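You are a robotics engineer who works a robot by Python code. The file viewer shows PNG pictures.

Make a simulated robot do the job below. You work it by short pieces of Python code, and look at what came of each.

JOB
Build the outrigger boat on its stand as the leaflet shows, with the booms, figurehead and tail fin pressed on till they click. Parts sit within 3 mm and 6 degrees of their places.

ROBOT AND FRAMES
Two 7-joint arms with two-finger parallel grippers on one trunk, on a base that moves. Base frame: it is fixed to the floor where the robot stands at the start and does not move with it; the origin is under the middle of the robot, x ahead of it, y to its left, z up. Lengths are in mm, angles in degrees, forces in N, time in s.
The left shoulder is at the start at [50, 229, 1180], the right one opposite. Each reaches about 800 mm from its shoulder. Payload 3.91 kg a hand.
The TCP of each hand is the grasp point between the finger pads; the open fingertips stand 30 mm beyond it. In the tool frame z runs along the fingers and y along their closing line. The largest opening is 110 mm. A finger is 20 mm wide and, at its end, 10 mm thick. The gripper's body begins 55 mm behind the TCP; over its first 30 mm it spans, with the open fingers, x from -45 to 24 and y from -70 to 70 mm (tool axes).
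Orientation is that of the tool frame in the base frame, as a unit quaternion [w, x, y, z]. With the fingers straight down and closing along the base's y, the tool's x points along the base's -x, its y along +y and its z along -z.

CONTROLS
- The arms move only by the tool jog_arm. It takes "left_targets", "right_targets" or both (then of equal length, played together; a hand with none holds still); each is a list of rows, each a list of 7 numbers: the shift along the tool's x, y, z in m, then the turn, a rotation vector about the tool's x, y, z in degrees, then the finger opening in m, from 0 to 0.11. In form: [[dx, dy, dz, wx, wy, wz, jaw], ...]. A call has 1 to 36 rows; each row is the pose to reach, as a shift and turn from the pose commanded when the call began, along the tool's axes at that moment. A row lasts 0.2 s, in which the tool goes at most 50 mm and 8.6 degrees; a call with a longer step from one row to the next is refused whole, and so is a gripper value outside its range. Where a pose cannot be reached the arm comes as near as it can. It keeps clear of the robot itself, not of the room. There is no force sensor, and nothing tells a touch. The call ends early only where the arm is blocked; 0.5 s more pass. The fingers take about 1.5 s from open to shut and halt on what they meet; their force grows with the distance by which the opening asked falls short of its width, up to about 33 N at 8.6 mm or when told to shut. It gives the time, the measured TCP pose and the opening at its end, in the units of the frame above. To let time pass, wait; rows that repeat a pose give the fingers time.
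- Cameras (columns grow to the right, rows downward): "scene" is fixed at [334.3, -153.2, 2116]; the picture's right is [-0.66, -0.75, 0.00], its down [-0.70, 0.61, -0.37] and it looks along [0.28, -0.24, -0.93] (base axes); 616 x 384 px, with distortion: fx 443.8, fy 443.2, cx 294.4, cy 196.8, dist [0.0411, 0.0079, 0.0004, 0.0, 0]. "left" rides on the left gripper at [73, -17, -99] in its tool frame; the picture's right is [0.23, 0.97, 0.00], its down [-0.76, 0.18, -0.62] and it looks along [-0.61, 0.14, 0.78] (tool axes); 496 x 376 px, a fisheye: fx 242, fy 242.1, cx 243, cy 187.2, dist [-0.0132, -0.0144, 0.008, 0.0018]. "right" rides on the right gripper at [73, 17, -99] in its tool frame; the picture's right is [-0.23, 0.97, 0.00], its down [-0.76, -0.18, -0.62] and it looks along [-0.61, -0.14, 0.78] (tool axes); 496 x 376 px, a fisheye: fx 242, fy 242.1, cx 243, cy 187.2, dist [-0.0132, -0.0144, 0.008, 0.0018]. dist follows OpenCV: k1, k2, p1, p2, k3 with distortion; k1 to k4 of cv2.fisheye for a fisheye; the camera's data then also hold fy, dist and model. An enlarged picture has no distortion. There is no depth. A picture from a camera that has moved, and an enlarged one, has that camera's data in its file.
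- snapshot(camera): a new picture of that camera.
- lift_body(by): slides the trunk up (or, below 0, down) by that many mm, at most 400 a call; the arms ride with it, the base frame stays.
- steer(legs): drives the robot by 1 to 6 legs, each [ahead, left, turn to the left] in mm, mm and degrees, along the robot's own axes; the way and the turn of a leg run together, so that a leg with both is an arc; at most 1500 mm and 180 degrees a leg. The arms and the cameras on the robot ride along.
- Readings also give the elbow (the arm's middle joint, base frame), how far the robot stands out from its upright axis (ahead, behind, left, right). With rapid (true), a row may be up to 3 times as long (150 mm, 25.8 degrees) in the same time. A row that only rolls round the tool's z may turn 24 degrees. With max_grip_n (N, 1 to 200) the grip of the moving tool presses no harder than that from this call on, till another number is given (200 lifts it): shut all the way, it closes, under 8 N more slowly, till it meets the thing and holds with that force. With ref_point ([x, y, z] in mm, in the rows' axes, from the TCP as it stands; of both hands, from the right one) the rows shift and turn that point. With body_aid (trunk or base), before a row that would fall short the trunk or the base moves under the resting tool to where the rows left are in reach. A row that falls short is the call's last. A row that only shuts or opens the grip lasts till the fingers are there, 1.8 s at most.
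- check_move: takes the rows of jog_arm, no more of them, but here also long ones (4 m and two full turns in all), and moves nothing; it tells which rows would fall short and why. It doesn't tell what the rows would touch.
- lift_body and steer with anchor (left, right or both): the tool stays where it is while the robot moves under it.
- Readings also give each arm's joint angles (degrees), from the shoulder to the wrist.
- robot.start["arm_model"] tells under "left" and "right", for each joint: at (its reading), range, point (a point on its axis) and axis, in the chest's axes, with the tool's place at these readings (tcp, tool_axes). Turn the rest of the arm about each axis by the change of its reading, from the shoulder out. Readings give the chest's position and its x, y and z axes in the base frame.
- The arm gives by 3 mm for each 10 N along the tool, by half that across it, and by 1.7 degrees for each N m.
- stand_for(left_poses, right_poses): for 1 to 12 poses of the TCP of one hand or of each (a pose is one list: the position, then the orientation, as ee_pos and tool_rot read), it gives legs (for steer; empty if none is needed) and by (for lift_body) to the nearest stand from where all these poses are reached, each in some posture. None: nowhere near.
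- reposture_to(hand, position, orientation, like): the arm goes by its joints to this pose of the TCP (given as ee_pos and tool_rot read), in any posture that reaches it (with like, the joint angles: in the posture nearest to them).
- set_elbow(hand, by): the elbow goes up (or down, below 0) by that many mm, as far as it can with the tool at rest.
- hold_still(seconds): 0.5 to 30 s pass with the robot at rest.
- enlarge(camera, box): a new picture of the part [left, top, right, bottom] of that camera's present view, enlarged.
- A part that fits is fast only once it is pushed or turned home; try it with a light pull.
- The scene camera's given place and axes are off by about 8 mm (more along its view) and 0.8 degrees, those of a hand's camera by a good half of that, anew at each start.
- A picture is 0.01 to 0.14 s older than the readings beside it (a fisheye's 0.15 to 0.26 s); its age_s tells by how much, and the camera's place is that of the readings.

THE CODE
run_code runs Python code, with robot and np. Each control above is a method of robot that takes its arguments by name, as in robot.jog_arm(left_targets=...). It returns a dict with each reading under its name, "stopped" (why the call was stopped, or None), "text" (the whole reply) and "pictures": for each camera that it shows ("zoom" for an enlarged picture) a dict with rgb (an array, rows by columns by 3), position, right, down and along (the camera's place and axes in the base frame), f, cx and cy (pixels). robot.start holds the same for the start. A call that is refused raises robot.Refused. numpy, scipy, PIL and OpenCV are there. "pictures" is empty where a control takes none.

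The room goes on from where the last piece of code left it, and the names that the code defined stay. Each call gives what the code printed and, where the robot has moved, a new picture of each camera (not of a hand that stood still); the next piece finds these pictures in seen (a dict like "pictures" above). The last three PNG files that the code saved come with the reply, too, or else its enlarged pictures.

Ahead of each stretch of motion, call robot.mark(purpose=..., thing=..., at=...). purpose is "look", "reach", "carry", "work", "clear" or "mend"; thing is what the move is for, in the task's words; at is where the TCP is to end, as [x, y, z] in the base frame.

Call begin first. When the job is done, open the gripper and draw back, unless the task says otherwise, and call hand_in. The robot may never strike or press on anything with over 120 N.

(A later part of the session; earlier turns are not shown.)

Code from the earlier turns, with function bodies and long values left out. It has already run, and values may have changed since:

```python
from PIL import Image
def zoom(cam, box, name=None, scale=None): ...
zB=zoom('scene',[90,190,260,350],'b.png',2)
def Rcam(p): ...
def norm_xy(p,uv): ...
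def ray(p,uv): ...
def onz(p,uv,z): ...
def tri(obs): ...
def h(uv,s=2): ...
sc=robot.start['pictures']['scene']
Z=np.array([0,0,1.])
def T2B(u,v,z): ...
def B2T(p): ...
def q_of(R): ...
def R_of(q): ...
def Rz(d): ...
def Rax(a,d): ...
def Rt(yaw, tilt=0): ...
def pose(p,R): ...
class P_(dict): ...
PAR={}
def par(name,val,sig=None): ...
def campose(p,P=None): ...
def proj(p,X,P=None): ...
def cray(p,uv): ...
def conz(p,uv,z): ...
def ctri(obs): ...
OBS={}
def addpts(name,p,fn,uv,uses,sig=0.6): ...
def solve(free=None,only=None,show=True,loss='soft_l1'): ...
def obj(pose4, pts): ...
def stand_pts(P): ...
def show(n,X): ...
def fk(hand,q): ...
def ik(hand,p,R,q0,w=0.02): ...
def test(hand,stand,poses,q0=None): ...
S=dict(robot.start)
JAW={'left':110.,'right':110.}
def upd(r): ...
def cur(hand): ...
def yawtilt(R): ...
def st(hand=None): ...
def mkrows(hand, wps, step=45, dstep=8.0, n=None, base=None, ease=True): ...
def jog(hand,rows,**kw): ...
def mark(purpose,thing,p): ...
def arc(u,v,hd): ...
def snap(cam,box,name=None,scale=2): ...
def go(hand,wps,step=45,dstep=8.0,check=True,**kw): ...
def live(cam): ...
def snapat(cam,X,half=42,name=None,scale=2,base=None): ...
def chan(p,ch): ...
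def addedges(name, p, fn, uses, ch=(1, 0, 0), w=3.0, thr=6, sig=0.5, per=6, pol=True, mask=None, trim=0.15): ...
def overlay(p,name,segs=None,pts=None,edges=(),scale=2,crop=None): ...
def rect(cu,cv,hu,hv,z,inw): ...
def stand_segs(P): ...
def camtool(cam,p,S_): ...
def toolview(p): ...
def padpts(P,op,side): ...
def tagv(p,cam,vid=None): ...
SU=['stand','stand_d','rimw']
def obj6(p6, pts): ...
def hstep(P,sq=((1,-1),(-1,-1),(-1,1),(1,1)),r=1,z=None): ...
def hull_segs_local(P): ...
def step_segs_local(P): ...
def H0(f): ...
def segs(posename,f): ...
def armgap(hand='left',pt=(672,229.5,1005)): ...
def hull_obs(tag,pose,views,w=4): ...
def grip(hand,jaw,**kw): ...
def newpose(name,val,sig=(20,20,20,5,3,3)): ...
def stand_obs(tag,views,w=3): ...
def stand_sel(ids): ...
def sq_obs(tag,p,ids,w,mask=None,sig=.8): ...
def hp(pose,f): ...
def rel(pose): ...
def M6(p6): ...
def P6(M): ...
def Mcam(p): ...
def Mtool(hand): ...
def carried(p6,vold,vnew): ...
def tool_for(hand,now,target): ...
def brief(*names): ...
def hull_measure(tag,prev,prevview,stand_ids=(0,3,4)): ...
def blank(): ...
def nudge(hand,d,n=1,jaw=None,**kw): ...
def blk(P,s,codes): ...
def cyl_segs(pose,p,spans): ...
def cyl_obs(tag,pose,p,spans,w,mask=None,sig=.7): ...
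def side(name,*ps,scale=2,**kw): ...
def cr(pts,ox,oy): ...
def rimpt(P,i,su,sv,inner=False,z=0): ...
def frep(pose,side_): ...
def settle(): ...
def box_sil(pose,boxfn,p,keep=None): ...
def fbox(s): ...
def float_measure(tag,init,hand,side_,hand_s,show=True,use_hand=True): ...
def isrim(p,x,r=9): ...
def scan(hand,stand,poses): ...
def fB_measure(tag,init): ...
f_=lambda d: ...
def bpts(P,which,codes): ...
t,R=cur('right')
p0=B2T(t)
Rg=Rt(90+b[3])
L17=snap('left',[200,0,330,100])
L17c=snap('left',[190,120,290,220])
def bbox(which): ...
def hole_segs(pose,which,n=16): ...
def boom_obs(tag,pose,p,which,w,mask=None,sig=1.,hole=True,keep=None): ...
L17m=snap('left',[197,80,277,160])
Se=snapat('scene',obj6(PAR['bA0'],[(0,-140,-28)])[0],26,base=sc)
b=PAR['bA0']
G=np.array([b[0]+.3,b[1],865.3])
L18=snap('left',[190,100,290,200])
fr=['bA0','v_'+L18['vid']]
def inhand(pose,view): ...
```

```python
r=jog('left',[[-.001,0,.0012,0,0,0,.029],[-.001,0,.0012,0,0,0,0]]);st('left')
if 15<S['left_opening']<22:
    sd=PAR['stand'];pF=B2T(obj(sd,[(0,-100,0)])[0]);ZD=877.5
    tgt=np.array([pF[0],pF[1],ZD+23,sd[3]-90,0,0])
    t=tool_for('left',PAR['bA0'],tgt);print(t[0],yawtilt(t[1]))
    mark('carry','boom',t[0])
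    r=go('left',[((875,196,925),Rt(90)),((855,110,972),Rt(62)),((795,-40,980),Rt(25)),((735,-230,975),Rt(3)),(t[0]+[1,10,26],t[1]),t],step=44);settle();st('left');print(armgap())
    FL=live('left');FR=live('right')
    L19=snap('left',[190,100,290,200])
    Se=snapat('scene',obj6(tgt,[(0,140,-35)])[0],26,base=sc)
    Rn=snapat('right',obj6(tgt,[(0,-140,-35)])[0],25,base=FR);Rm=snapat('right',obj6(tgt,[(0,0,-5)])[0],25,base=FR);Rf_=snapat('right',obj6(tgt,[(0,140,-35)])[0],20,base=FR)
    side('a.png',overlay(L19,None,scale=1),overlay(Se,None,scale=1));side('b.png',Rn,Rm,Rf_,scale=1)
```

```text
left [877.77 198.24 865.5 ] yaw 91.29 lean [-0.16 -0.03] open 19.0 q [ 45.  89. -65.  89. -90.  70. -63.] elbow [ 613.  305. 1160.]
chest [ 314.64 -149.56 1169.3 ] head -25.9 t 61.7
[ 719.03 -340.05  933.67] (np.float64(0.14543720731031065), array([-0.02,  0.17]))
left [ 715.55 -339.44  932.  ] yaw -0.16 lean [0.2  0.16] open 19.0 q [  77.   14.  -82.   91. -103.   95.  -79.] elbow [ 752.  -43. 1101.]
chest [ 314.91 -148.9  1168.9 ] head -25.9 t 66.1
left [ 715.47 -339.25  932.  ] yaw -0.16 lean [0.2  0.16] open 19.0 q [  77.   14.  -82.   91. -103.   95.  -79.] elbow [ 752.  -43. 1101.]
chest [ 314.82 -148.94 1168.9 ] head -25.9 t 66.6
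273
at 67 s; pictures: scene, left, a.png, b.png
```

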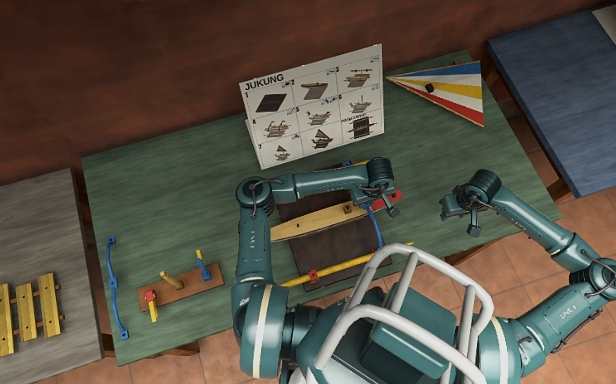

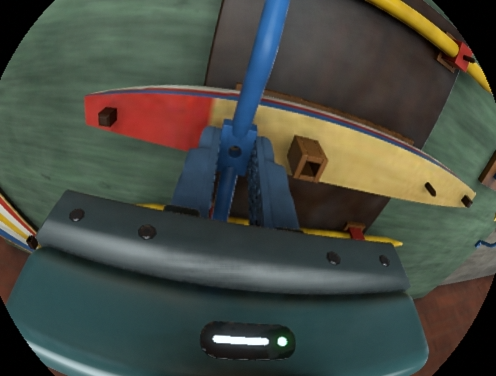

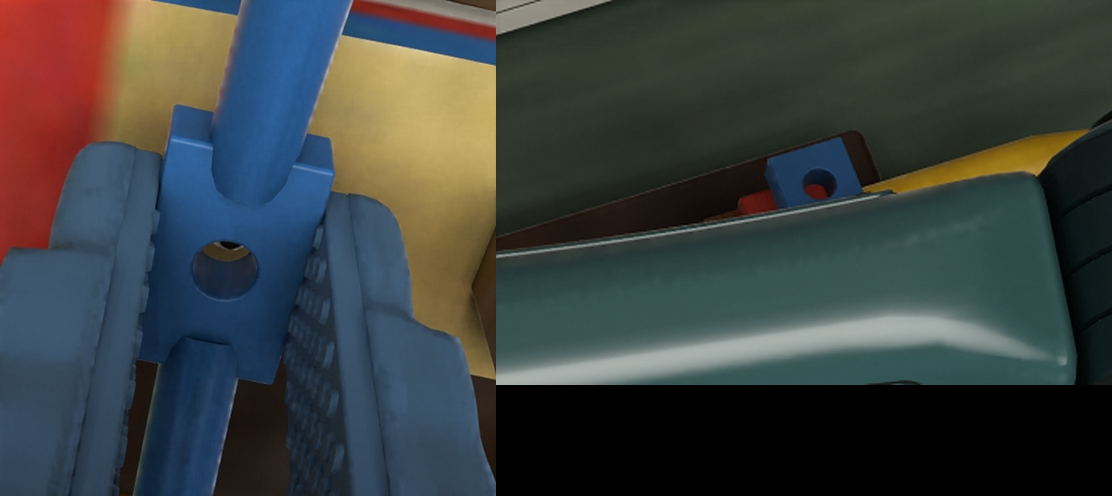

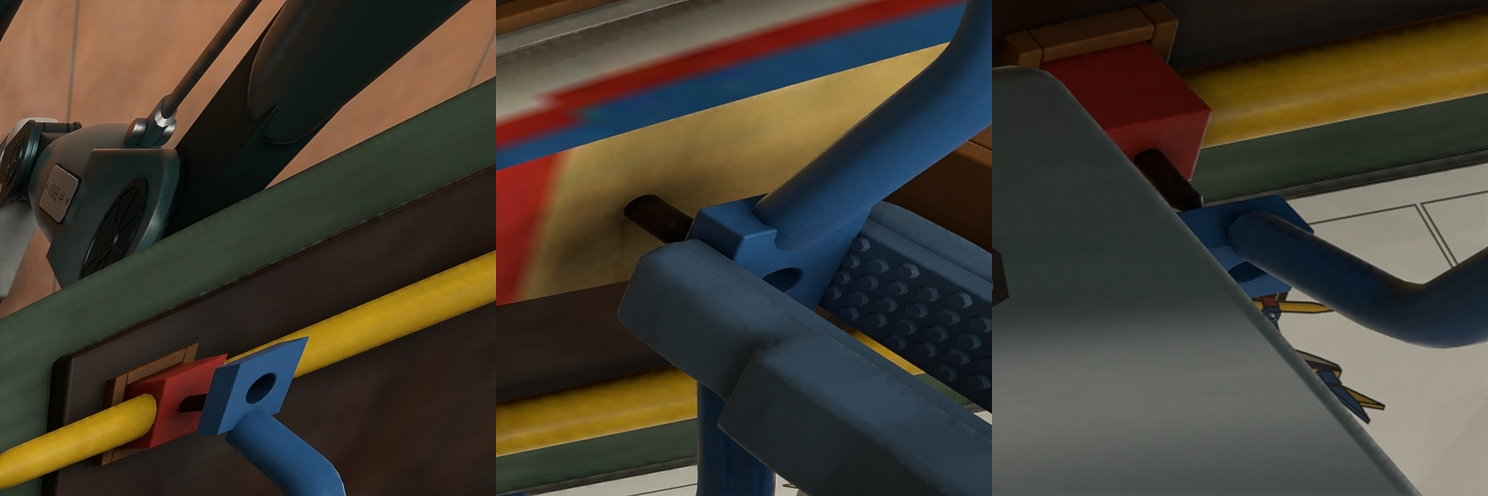

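```python
newpose('hullF',[718.75,-238.3,877.5,0.18,0,0],(.3,.3,.3,.08,.05,.05))
newpose('fAF',[858.8,-238.2,817.4,0.2,0,0],(.5,.5,.4,.2,.05,.05));newpose('fBF',[578.1,-238.2,817.5,0.15,0,0],(.3,.3,.3,.1,.05,.05))
def hull_view(tag,cam,F,w,deck=None):
    s=snapat(cam,obj6(PAR['hullF'],[(0,-50,20)])[0],42,base=F);return s
def hullF_obs(tag,s,ds,w):
    addedges(tag+'M',s,segs('hullF',step_segs_local),['hullF','hstep'],ch=(1,-1,0),w=w*1.5,thr=2,sig=1.2,per=10)
    for i,(d,m) in enumerate(ds): addedges(f'{tag}D{i}',d,segs('hullF',hull_segs_local),['hullF','hw'],ch=(1,0,0),w=w,sig=.7,per=10,thr=8,mask=m)
L19s=hull_view('x','left',FL,0);L19d=snap('left',[75,60,215,200]);L19e=snap('left',[320,110,480,240])
newpose('bA1',tgt+[-3.5,.8,-1.5,-.3,0,0],(4,4,4,1,1,1))
fr=['bA1','v_'+L19['vid']]
# seed the hand's view and the block
addpts('bA1p',L19,hp('bA1',lambda P:bpts(P,0,['hole','+-t','--t'])),[(224,269),(168,134),(335,171)],['bA1','bm'],2)
addpts('bA1q',Rn,hp('bA1',lambda P:bpts(P,-1,['hole'])),[(262,388)],['bA1','bm'],1)
addpts('bA1r',Se,hp('bA1',lambda P:bpts(P,1,['hole'])),[(820-496,185)],['bA1','bm'],1)
solve(only=['bA1'],free=['bA1'],show=True)
side('a.png',overlay(L19s,None,segs('hullF',step_segs_local)(PAR),scale=1),overlay(L19d,None,segs('hullF',hull_segs_local)(PAR),scale=1),overlay(Rn,None,np.r_[box_sil('bA1',bbox(-1),Rn)(PAR),box_sil('fBF',fbox(-1),Rn)(PAR)],scale=1))
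```

```text
bA1 [ 715.51 -340.05  901.36  -89.74   -0.16   -0.33] +- [0.43 0.17 0.91 0.24 0.59 0.18]
{'bA1p': 0.35, 'bA1q': 1.19, 'bA1r': 0.16}
at 67 s; pictures: a.png
```

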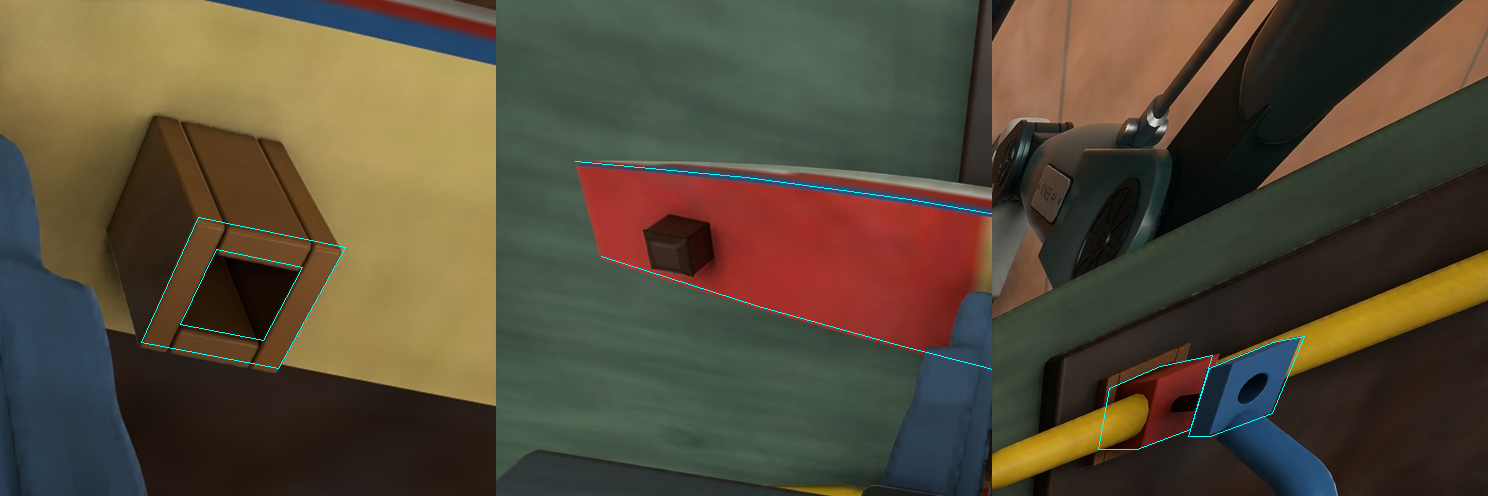

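```python
def colmask(p,test,r=5,frac=.15):
    def m(x):
        a=p['rgb'][max(int(x[1])-r,0):int(x[1])+r+1,max(int(x[0])-r,0):int(x[0])+r+1].astype(float).reshape(-1,3)
        return test(a).mean()>frac
    return m
isblue=lambda a:(a[:,2]>1.9*a[:,0])&(a[:,2]>45)
isred=lambda a:(a[:,0]>1.9*a[:,1])&(a[:,0]>45)
isyel=lambda a:(a[:,0]>1.45*a[:,2])&(a[:,1]>.72*a[:,0])&(a[:,0]>110)
def AND(*ms): return lambda x:all(m(x) for m in ms)
def NOT(m): return lambda x:not m(x)
def brep(tag,s):
    pegs=np.array([obj6(PAR['fBF'],[(0,100*s,25.4)])[0],obj6(PAR['hullF'],[(0,100*s,0)])[0],obj6(PAR['fAF'],[(0,100*s,25.4)])[0]])
    hs=obj6(PAR[tag],[(0,-140,-PAR['bm'][7]),(0,0,0),(0,140,-PAR['bm'][7])]);hs=hs[np.argsort(B2T(hs)[:,0])]
    print('hole - peg base (near, mid, far)\n',B2T(hs)-B2T(pegs))
def boomF_fit(tag,V_,ws=(8,5,3)):
    L,Ls,Ld,Le,Rn,Rm,Rs,Se=V_;fr=[tag,'v_'+L['vid'],'v_'+Rn['vid'],'hullF','fBF']
    for w in ws:
        hullF_obs(tag+'L',Ls,[(Le,colmask(Le,isyel))],w)
        addedges(tag+'Ld',Ld,segs('hullF',hull_segs_local),['hullF','hw'],ch=(1,-.5,-.5),w=w,sig=.7,per=10,thr=8,mask=lambda x:x[0]<400)
        boom_obs(tag+'c',tag,L,0,w,keep=lambda a,b:a[1]==b[1])
        boom_obs(tag+'n',tag,Rn,-1,w*.6,sig=.6)
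        addedges(tag+'nf',Rn,box_sil('fBF',fbox(-1),Rn,lambda a,b:a[2]==1 or b[2]==1),['fBF','fl'],ch=(1,-1.5,.3),w=w*.6,thr=5,sig=.7,per=5,mask=NOT(colmask(Rn,isblue)))
        addedges(tag+'nr',Rn,lambda P:stand_segs(P)[0:4],SU,w=w*.5,thr=3,sig=.8,mask=lambda x:isrim(Rn,x,2))
        addedges(tag+'Rs',Rs,segs('hullF',hull_segs_local),['hullF','hw'],ch=(1,-.5,-.5),w=w*.6,sig=.7,per=10,thr=8,mask=colmask(Rs,isred))
        boom_obs(tag+'f',tag,Se,1,w*.6,sig=.8,mask=colmask(Se,isblue))
        solve(only=[tag],free=fr,show=w==ws[-1])
    side('a.png',overlay(L,None,edges=[tag+'cb',tag+'co'],scale=1),overlay(Rn,None,edges=[tag+'nb',tag+'no',tag+'nf',tag+'nr'],scale=1),overlay(Ld,None,edges=[tag+'Ld'],scale=1))
Rs=snapat('right',obj6(PAR['hullF'],[(0,-180,0)])[0],40,base=FR)
for k in('bA1p','bA1q','bA1r'): OBS.pop(k)
boomF_fit('bA1',(L19,L19s,L19d,L19e,Rn,Rm,Rs,Se));brep('bA1',-1);inhand('bA1',L19);
```

```text
bA1 [ 715.63 -339.82  900.    -89.75   -0.32    0.23] +- [0.15 0.17 0.32 0.08 0.3  0.08]
fBF [ 578.36 -238.14  817.58    0.19    0.     -0.  ] +- [0.19 0.28 0.28 0.09 0.05 0.05]
hullF [ 718.51 -238.4   877.6     0.17   -0.08    0.  ] +- [0.16 0.19 0.2  0.04 0.05 0.04]
v_L45 [ 0.19 -0.37 -0.91  0.09  0.01  0.  ] +- [0.21 0.16 0.23 0.04 0.04 0.04]
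v_R45 [ 0.15 -0.11  1.19  0.01 -0.08 -0.  ] +- [0.24 0.25 0.23 0.04 0.04 0.04]
{'bA1LM': 0.54, 'bA1LD0': 0.25, 'bA1Ld': 0.22, 'bA1cb': 0.43, 'bA1co': 0.38, 'bA1nb': 0.32, 'bA1no': 0.18, 'bA1nf': 0.26, 'bA1nr': 0.19, 'bA1Rs': 0.31, 'bA1fb': 0.26, 'bA1fo': 0.19}
hole - peg base (near, mid, far)
 [[-2.94 -2.47 23.54]
 [-3.17 -1.42 22.41]
 [-3.4  -1.19 24.84]]
origin in tool [-0.31 -0.17 32.18]
at 67 s; pictures: a.png
```

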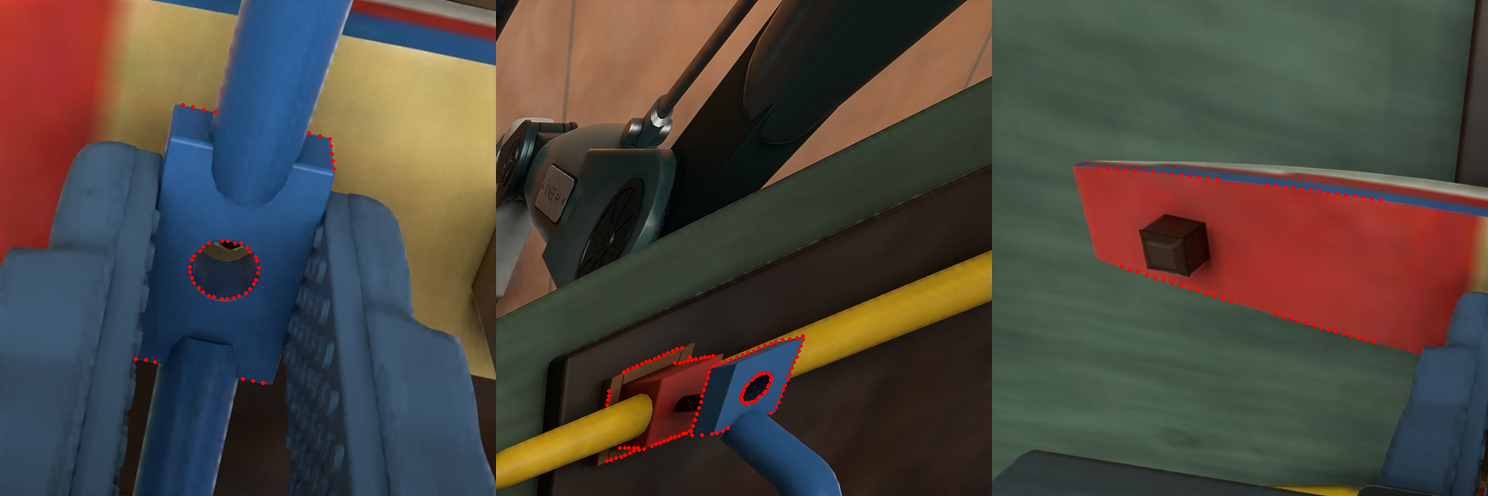

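```python
hF=PAR['hullF'];pF=B2T(obj6(hF,[(0,-100,0)])[0])
tgt=np.array([pF[0],pF[1]+.1,pF[2]+19.5,-89.95,0,0])
t=tool_for('left',PAR['bA1'],tgt)
r=go('left',[t,(t[0]+[0,0,-8.5],t[1])],step=4);settle();st('left')
def boomF_views(tag,prev,prevview):
    FL=live('left');FR=live('right');L=snap('left',[190,100,290,200]);pr=carried(PAR[prev],prevview,L);newpose(tag,pr,(2,2,2,.6,.6,.6))
    Ls=hull_view('x','left',FL,0);Ld=snap('left',[70,60,215,205]);Le=snap('left',[320,110,480,240])
    Se=snapat('scene',obj6(pr,[(0,140,-30)])[0],26,base=sc)
    Rn=snapat('right',obj6(pr,[(0,-140,-35)])[0],25,base=FR);Rm=snapat('right',obj6(pr,[(0,0,0)])[0],25,base=FR);Rf_=snapat('right',obj6(pr,[(0,140,-35)])[0],20,base=FR);Rs=snapat('right',obj6(PAR['hullF'],[(0,-180,0)])[0],40,base=FR)
    side('b.png',overlay(Rm,None,scale=1),overlay(Rf_,None,scale=1),overlay(Se,None,crop=(366,135,866,635)))
    return (L,Ls,Ld,Le,Rn,Rm,Rs,Se)
VV2=boomF_views('bA2','bA1',L19);boomF_fit('bA2',VV2);brep('bA2',-1);inhand('bA2',VV2[0]);
```

```text
left [ 718.46 -337.34  919.6 ] yaw 0.07 lean [0.02 0.47] open 19.0 q [  76.   14.  -82.   90. -104.   94.  -80.] elbow [ 751.  -39. 1093.]
chest [ 314.85 -149.03 1168.9 ] head -25.9 t 68.3
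left [ 718.37 -337.38  919.9 ] yaw 0.07 lean [0.02 0.47] open 19.0 q [  76.   14.  -82.   90. -104.   94.  -80.] elbow [ 751.  -39. 1093.]
chest [ 314.82 -148.94 1168.9 ] head -25.9 t 68.8
bA2 [ 718.91 -338.34  889.01  -89.75   -0.1     0.05] +- [0.15 0.17 0.32 0.08 0.28 0.08]
fBF [ 578.33 -237.98  817.71    0.18    0.     -0.01] +- [0.19 0.23 0.25 0.09 0.05 0.05]
hullF [ 718.42 -238.28  877.51    0.16   -0.09   -0.01] +- [0.16 0.18 0.2  0.04 0.04 0.04]
v_L47 [-0.38  0.29 -0.95  0.09  0.   -0.  ] +- [0.2  0.16 0.23 0.04 0.04 0.04]
v_R47 [ 0.17 -0.31  1.35  0.01 -0.08  0.  ] +- [0.24 0.25 0.23 0.04 0.04 0.04]
{'bA2LM': 0.57, 'bA2LD0': 0.27, 'bA2Ld': 0.25, 'bA2cb': 0.43, 'bA2co': 0.55, 'bA2nb': 0.34, 'bA2no': 0.15, 'bA2nf': 0.32, 'bA2nr': 0.4, 'bA2Rs': 0.3, 'bA2fb': 0.33, 'bA2fo': 0.22}
hole - peg base (near, mid, far)
 [[ 0.29 -1.05 12.85]
 [ 0.2  -0.06 11.49]
 [-0.22  0.41 13.41]]
origin in tool [-0.41 -0.17 32.31]
at 69 s; pictures: scene, left, b.png, a.png
```

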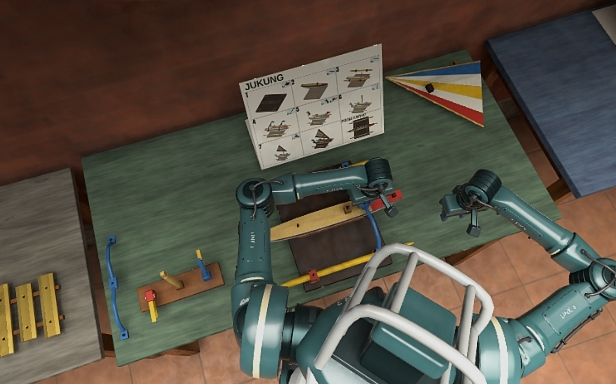

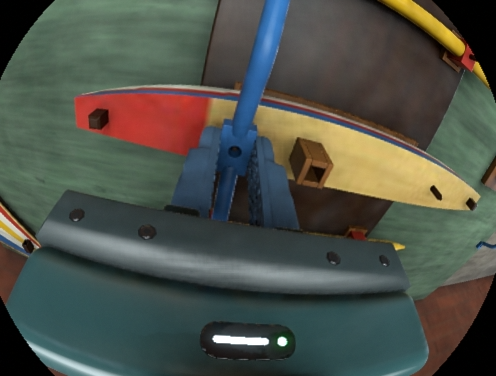

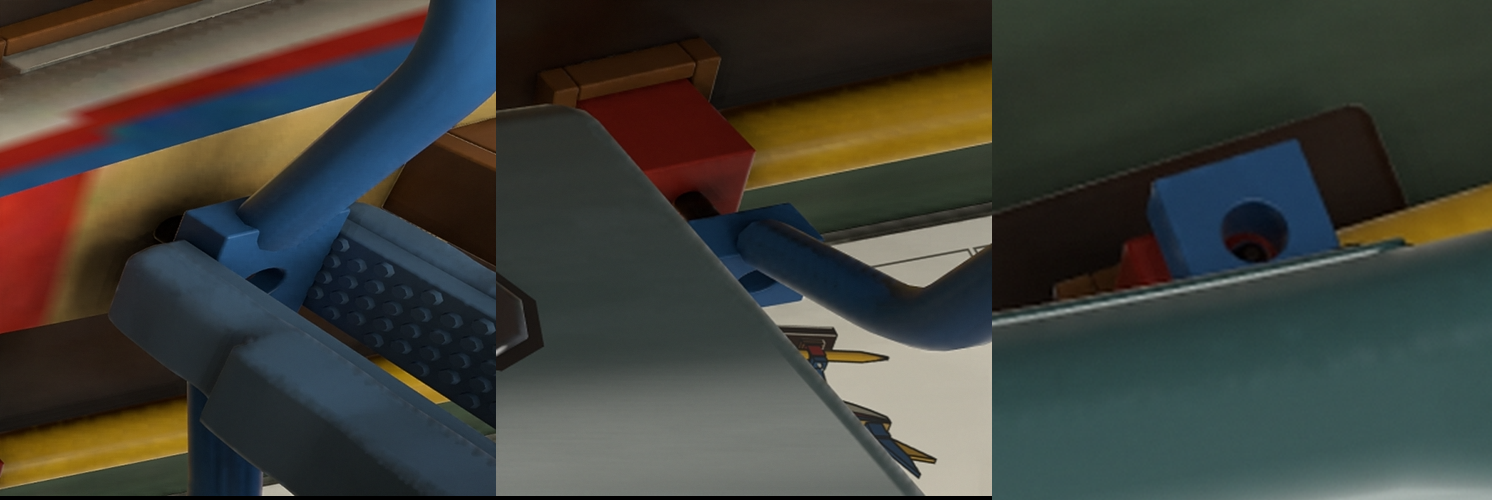

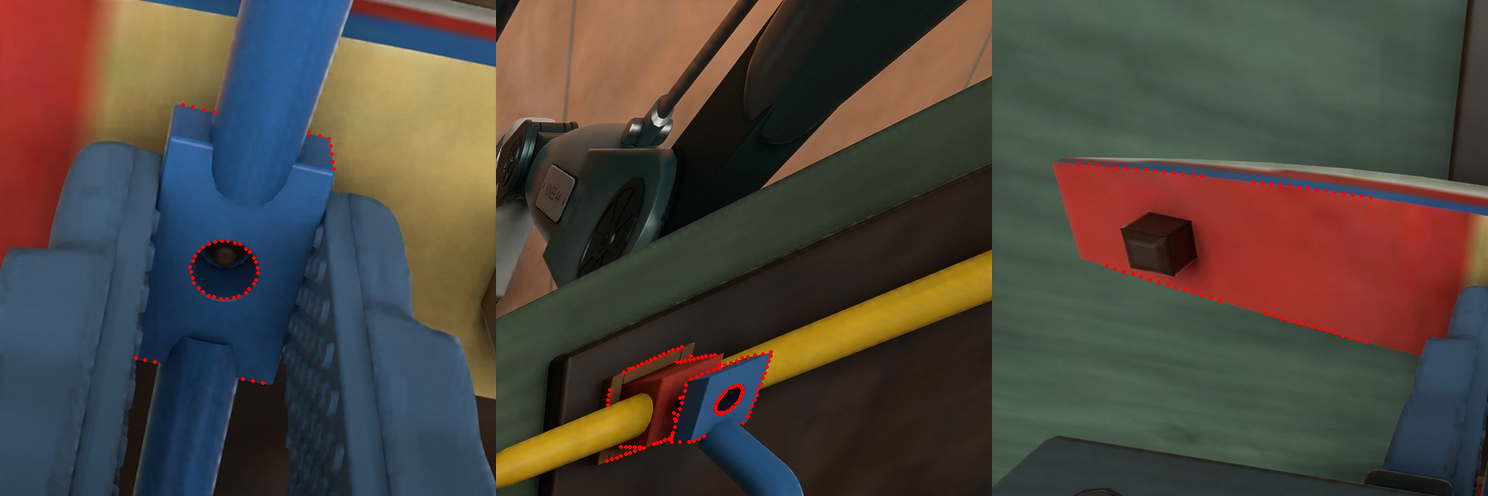

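```python
mark('work','boom',(718.4,-337.4,908))
def rowsd(hand,ds,jaw=None,yaw=0):
    t,R=cur(hand);j=(JAW[hand] if jaw is None else jaw)/1000;rv=R.T@Z*yaw
    return [[float(x) for x in np.r_[R.T@T2B(*d)/1000,rv,j]] for d in ds]
r=jog('left',rowsd('left',[(0,.15,-3),(0,.15,-7),(0,.15,-11),(0,.15,-14.5)],yaw=-.3));st('left');settle();st('left')
VV3=boomF_views('bA3','bA2',VV2[0]);boomF_fit('bA3',VV3);brep('bA3',-1);inhand('bA3',VV3[0]);
```

```text
left [ 718.6 -338.7  909.7] yaw -0.52 lean [0.05 0.36] open 19.0 q [  75.   14.  -83.   89. -105.   93.  -81.] elbow [ 750.  -42. 1091.]
chest [ 314.97 -150.07 1167.9 ] head -25.9 t 69.7
left [ 718.73 -338.75  909.7 ] yaw -0.52 lean [-0.07  0.34] open 19.0 q [  75.   14.  -83.   89. -105.   93.  -81.] elbow [ 749.  -38. 1090.]
chest [ 314.91 -150.2  1167.8 ] head -25.9 t 70.2
bA3 [ 718.87 -338.76  878.39  -90.26   -0.5    -0.12] +- [0.15 0.17 0.34 0.09 0.3  0.09]
fBF [ 578.38 -238.11  817.61    0.2     0.     -0.01] +- [0.19 0.28 0.29 0.09 0.05 0.05]
hullF [ 718.68 -238.49  877.58    0.2    -0.09    0.06] +- [0.16 0.19 0.2  0.04 0.04 0.04]
v_L49 [ 0.36 -0.21 -0.74  0.13 -0.02 -0.01] +- [0.2  0.16 0.22 0.04 0.04 0.04]
v_R49 [-0.17 -0.13  1.06 -0.02 -0.07 -0.01] +- [0.24 0.25 0.23 0.04 0.04 0.04]
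{'bA3LM': 0.63, 'bA3LD0': 0.31, 'bA3Ld': 0.26, 'bA3cb': 0.45, 'bA3co': 0.68, 'bA3nb': 0.33, 'bA3no': 0.32, 'bA3nf': 0.42, 'bA3nr': 0.15, 'bA3Rs': 0.32, 'bA3fb': 0.2, 'bA3fo': 0.51}
hole - peg base (near, mid, far)
 [[ 0.08 -0.3   2.74]
 [-0.16 -0.27  0.91]
 [-0.35 -1.48  2.39]]
origin in tool [-0.36 -0.19 32.18]
at 70 s; pictures: scene, left, b.png, a.png
```

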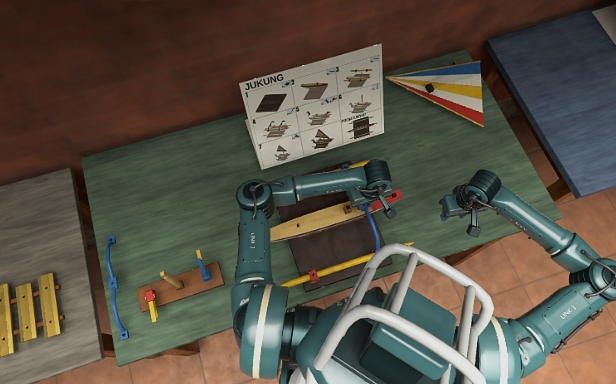

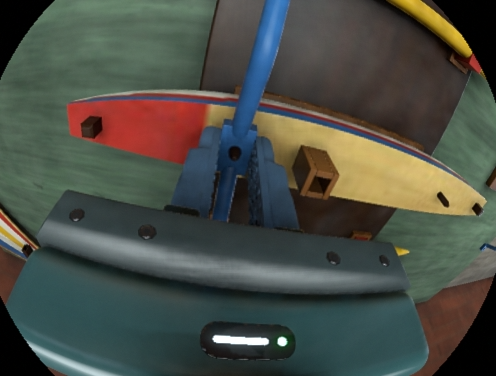

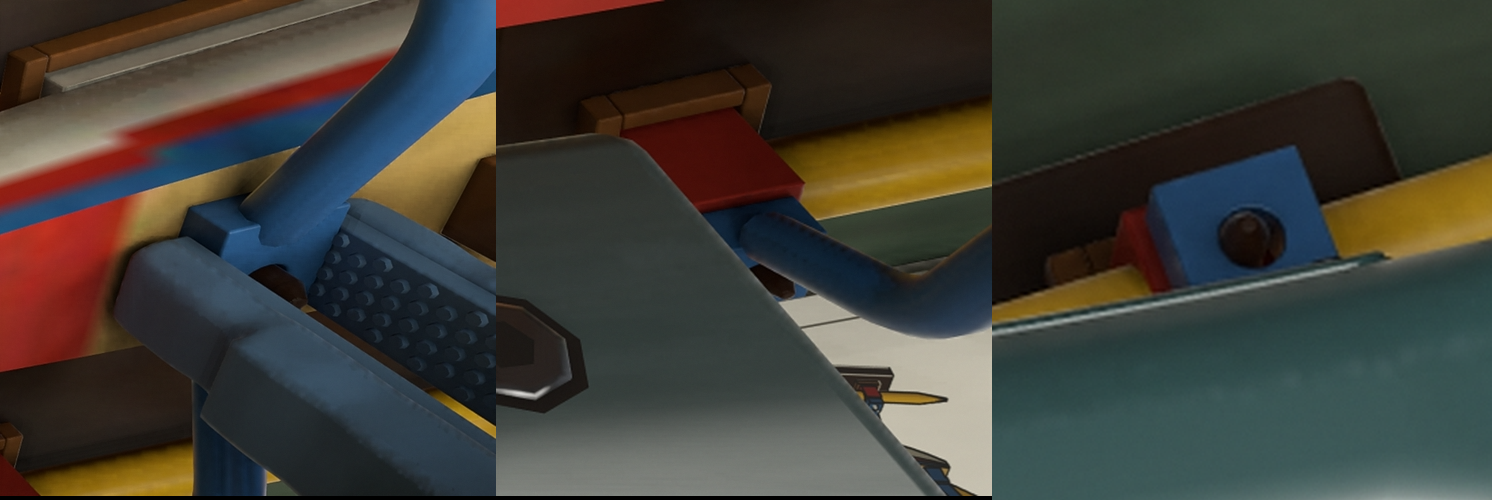

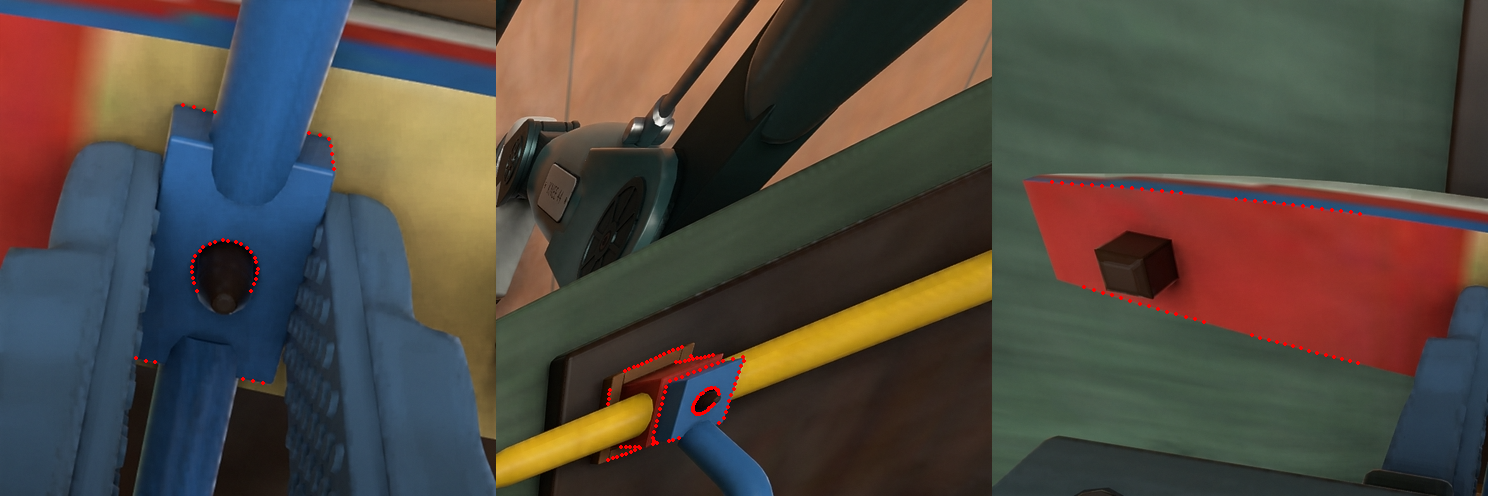

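```python
r=jog('left',rowsd('left',[(0,.2,-3.5),(0,.3,-7)],yaw=.15));st('left');settle();st('left')
VV4=boomF_views('bA4','bA3',VV3[0]);boomF_fit('bA4',VV4);brep('bA4',-1);inhand('bA4',VV4[0]);
```

```text
left [ 718.73 -338.75  909.7 ] yaw -0.52 lean [0.07 0.25] open 19.0 q [  75.   14.  -83.   89. -105.   93.  -81.] elbow [ 749.  -38. 1090.]
chest [ 314.43 -150.08 1168.4 ] head -25.9 t 70.8
left [ 718.73 -338.75  909.6 ] yaw -0.52 lean [0.07 0.25] open 19.0 q [  75.   14.  -83.   89. -105.   93.  -81.] elbow [ 749.  -38. 1090.]
chest [ 314.56 -150.13 1168.1 ] head -25.9 t 71.3
bA4 [ 718.92 -338.73  878.42  -90.24   -0.69   -0.11] +- [0.15 0.17 0.34 0.09 0.3  0.09]
fBF [ 578.34 -238.41  817.35    0.2     0.      0.01] +- [0.19 0.25 0.26 0.09 0.05 0.05]
hullF [ 718.7  -238.44  877.51    0.24   -0.09    0.03] +- [0.16 0.19 0.2  0.04 0.04 0.04]
v_L51 [ 0.39 -0.08 -0.81  0.13 -0.   -0.02] +- [0.2  0.16 0.22 0.04 0.04 0.04]
v_R51 [-0.03 -0.42  0.44  0.02 -0.04  0.02] +- [0.24 0.25 0.23 0.04 0.04 0.04]
{'bA4LM': 0.65, 'bA4LD0': 0.34, 'bA4Ld': 0.28, 'bA4cb': 0.46, 'bA4co': 0.68, 'bA4nb': 0.45, 'bA4no': 0.36, 'bA4nf': 0.65, 'bA4nr': 0.23, 'bA4Rs': 0.32, 'bA4fb': 0.2, 'bA4fo': 0.43}
hole - peg base (near, mid, far)
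 [[ 0.17 -0.12  3.05]
 [-0.19 -0.29  0.97]
 [-0.29 -1.52  2.43]]
origin in tool [-0.36 -0.21 32.17]
at 71 s; pictures: scene, b.png, a.png
```

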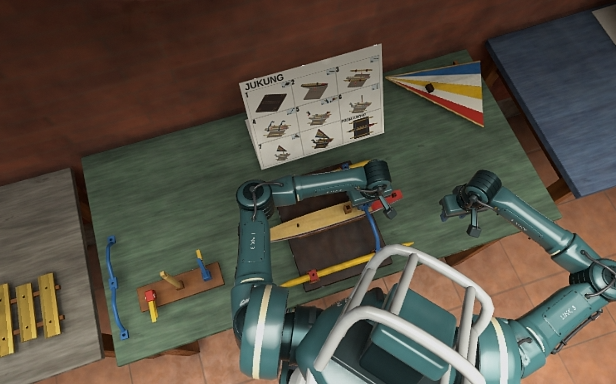

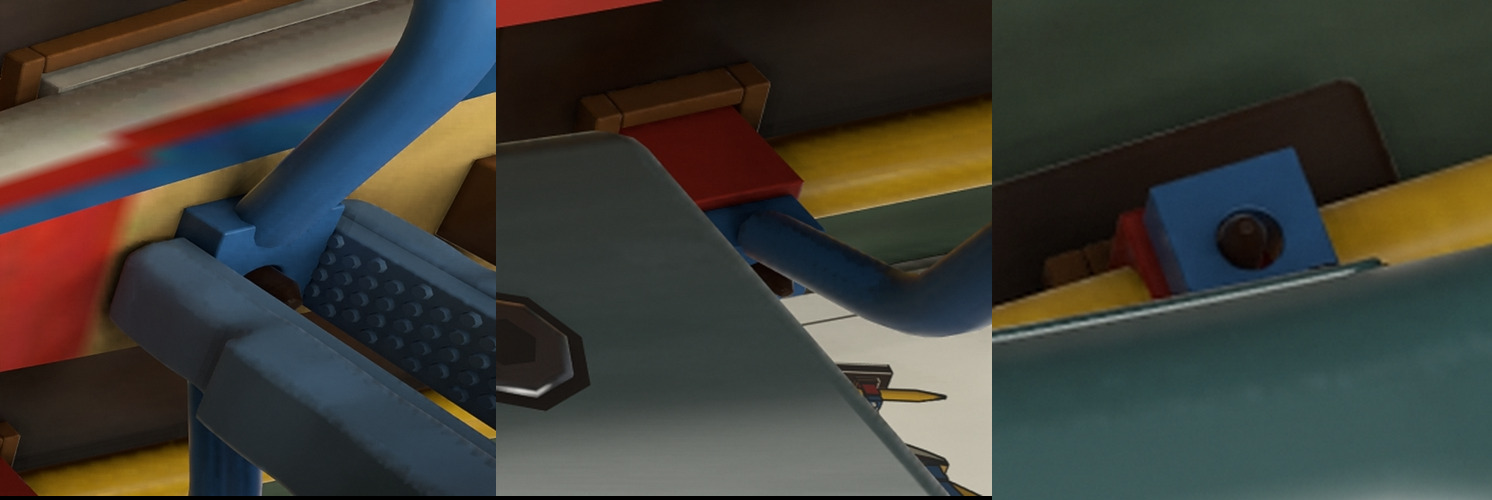

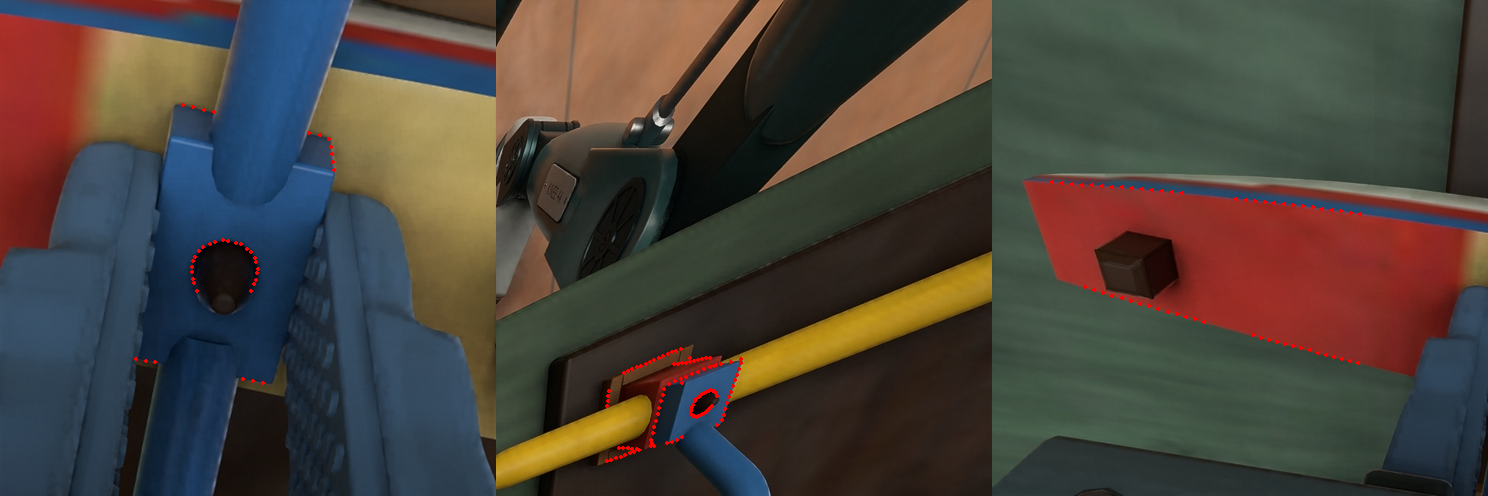

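```python
def rviews(s=-1,far=True):
    FR=live('right');ps=[obj(PAR['stand'],[(-140,100*s,22)])[0],obj(PAR['stand'],[(-16,100*s,5)])[0],obj(PAR['stand'],[(140,100*s,14)])[0]]
    return [snapat('right',x,hf,base=FR) for x,hf in zip(ps,(11,18,16))]
A0=rviews()
r=jog('left',rowsd('left',[(0,0,6),(0,0,11),(0,0,14.5)]));st('left');settle();st('left')
A1=rviews()
im=Image.new('RGB',(1488,992))
for i in range(3): im.paste(Image.fromarray(A0[i]['rgb']),(496*i,0));im.paste(Image.fromarray(A1[i]['rgb']),(496*i,496))
im.save('a.png')
```

```text
left [ 720.24 -338.98  911.5 ] yaw -0.52 lean [-0.02  0.11] open 19.0 q [  75.   15.  -83.   90. -104.   93.  -81.] elbow [ 750.  -41. 1094.]
chest [ 314.77 -150.37 1167.5 ] head -25.9 t 72.3
left [ 720.33 -338.94  911.5 ] yaw -0.52 lean [-0.02  0.11] open 19.0 q [  75.   15.  -83.   90. -104.   93.  -81.] elbow [ 750.  -41. 1094.]
chest [ 314.81 -150.46 1167.6 ] head -25.9 t 72.8
at 73 s; pictures: scene, a.png
```

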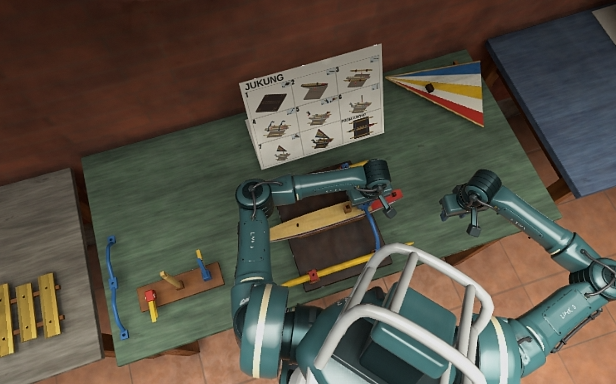

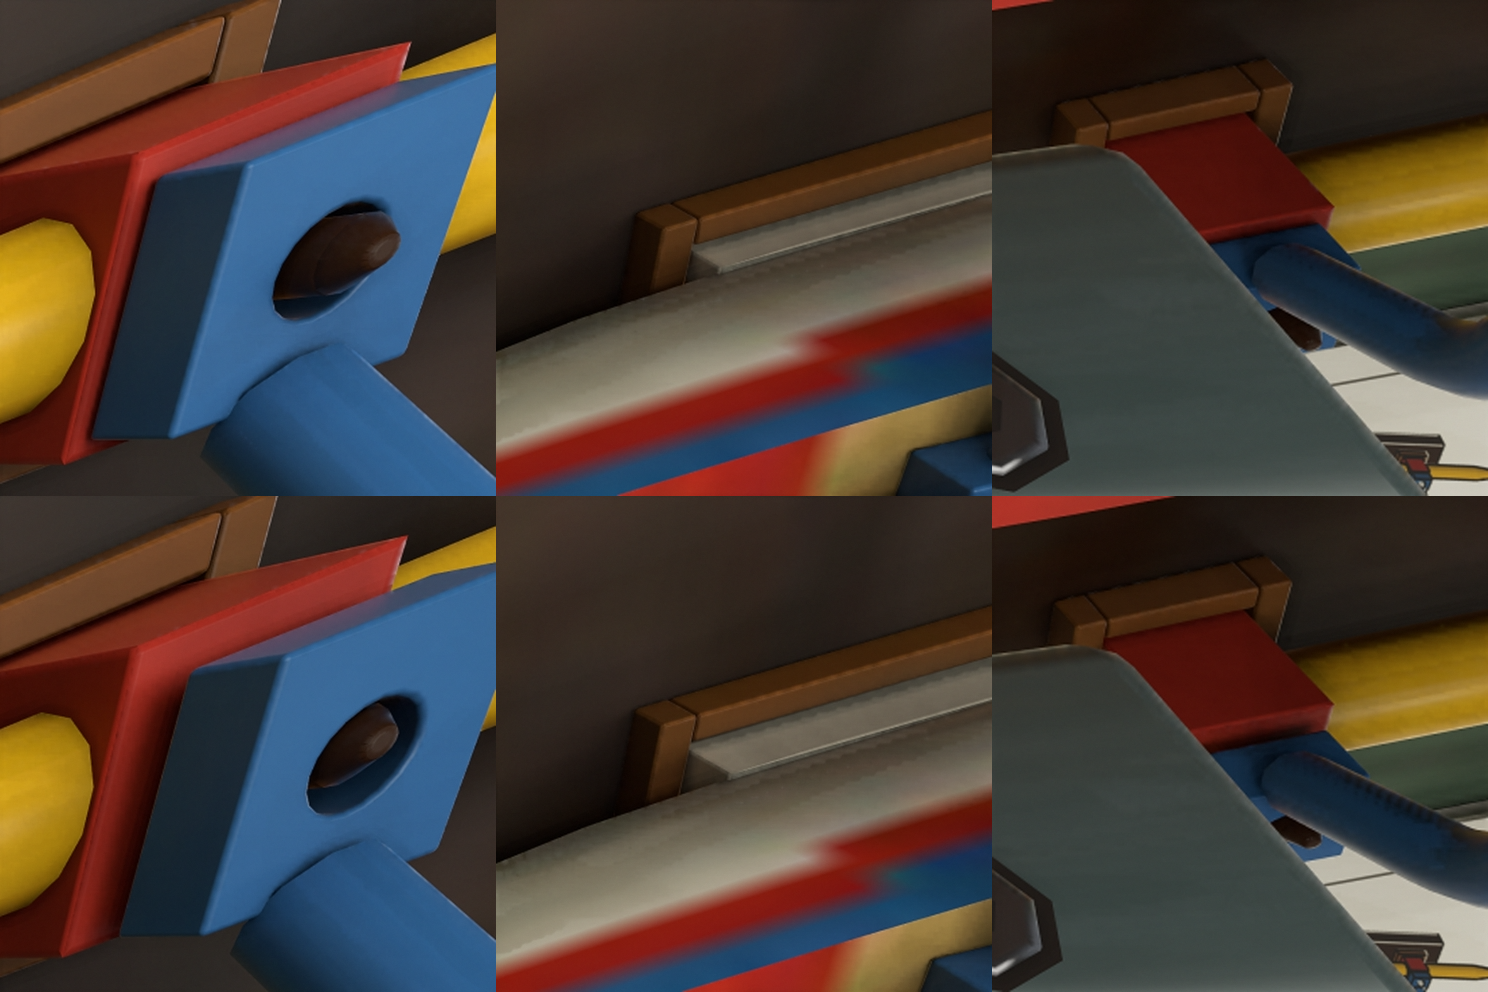

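```python
r=jog('left',rowsd('left',[(-.5,0,-5)]));st('left')
mark('clear','boom',(725,-320,965))
r=jog('left',rowsd('left',[(0,0,1.5)],jaw=32))
newpose('bB0',[737,401,833,87,0,0],(10,10,1,3,.05,.05))
addpts('bB0p',zB,hp('bB0',lambda P:np.r_[bpts(P,0,['hole']),bpts(P,-1,['hole']),bpts(P,1,['hole'])]),h([(318,448),(308,238),(372,693)]),['bB0','bm'],.6)
solve(only=['bB0'],free=['bB0'],show=False)
Sg={s:snapat('scene',obj6(PAR['bB0'],[(0,140*s,-25*abs(s))])[0],26,base=sc) for s in(1,0,-1)}
for w in (5,3):
    for s in Sg: boom_obs(f'bB0s{s}','bB0',Sg[s],s,w,sig=.8)
    solve(only=['bB0'],free=['bB0'],show=w==3)
b=PAR['bB0'];Rg=Rt(90+b[3]);G=np.array([b[0],b[1],864.5]);p0=B2T(cur('left')[0])
wps=[(p0+[0,0,42],Rt(0),33),((775,-170,970),Rt(40),35),((830,120,970),Rt(110),37),((805,320,955),Rt(160),38),(G+[0,0,45],Rg,38)]
rows=mkrows('left',wps);print(len(rows),robot.check_move(left_targets=rows)['text']);blank()
```

```text
left [ 719.81 -338.73  909.5 ] yaw -0.52 lean [-0.02  0.7 ] open 19.0 q [  75.   14.  -83.   89. -105.   93.  -81.] elbow [ 748.  -42. 1087.]
chest [ 314.49 -150.49 1167.8 ] head -25.9 t 73.4
bB0 [730.65 399.32 834.21  87.61   0.01   0.04] +- [0.1  0.12 0.36 0.02 0.05 0.04]
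{'bB0p': 0.43, 'bB0s1b': 0.44, 'bB0s1o': 0.32, 'bB0s0b': 0.41, 'bB0s0o': 0.39, 'bB0s-1b': 0.37, 'bB0s-1o': 0.26}
25 every row is in reach
at 74 s; pictures: scene, left, z.png
```

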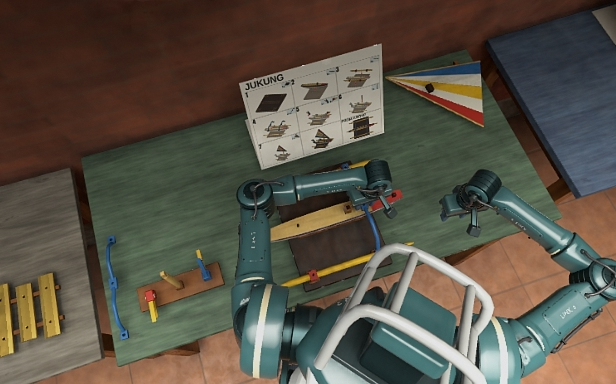

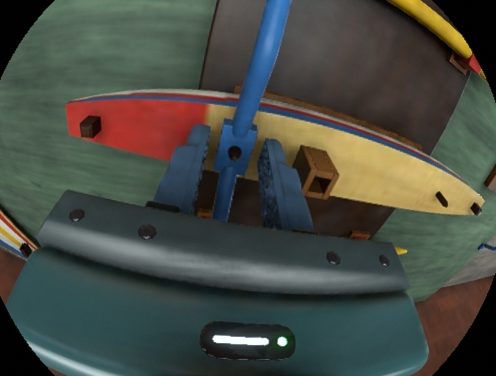

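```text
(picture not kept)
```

```python
mark('reach','boom',G)
wps=[(p0+[0,0,42],Rt(0),33),((775,-170,980),Rt(40),35),((835,110,1000),Rt(110),37),((805,320,970),Rt(160),38),(G+[0,0,45],Rg,38)]
r=go('left',wps);settle();st('left')
FL=live('left');L20=snapat('left',obj6(PAR['bB0'],[(0,0,8)])[0],40,base=FL)
for w in (12,7,3):
    boom_obs('bB0m','bB0',L20,0,w);solve(only=['bB0'],free=['bB0','v_'+L20['vid']],show=w==3)
inhand('bB0',L20)
L20r=snap('left',[5,95,125,215],'b.png')
overlay(L20,'a.png',edges=['bB0mb','bB0mo'],scale=1);
```

```text
left [731.1  399.53 909.3 ] yaw 177.15 lean [0.11 0.02] open 37.1 q [ 68. 120. -96.  90. -78.  66. -11.] elbow [ 464.  342. 1221.]
chest [ 314.67 -149.11 1168.  ] head -25.9 t 79.7
left [731.23 399.48 909.3 ] yaw 177.15 lean [0. 0.] open 37.1 q [ 68. 120. -96.  90. -78.  66. -11.] elbow [ 464.  342. 1221.]
chest [ 314.63 -149.02 1168.  ] head -25.9 t 80.2
bB0 [730.64 399.31 834.22  87.6    0.01   0.03] +- [0.08 0.1  0.29 0.02 0.04 0.04]
v_L57 [ 0.26 -0.07  0.09 -0.    0.02 -0.  ] +- [0.17 0.25 0.29 0.05 0.05 0.05]
{'bB0p': 0.43, 'bB0s1b': 0.44, 'bB0s1o': 0.32, 'bB0s0b': 0.41, 'bB0s0o': 0.4, 'bB0s-1b': 0.37, 'bB0s-1o': 0.26, 'bB0mb': 0.36, 'bB0mo': 0.48}
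origin in tool [-0.12 -0.34 76.18]
at 80 s; pictures: scene, left, b.png, a.png
```

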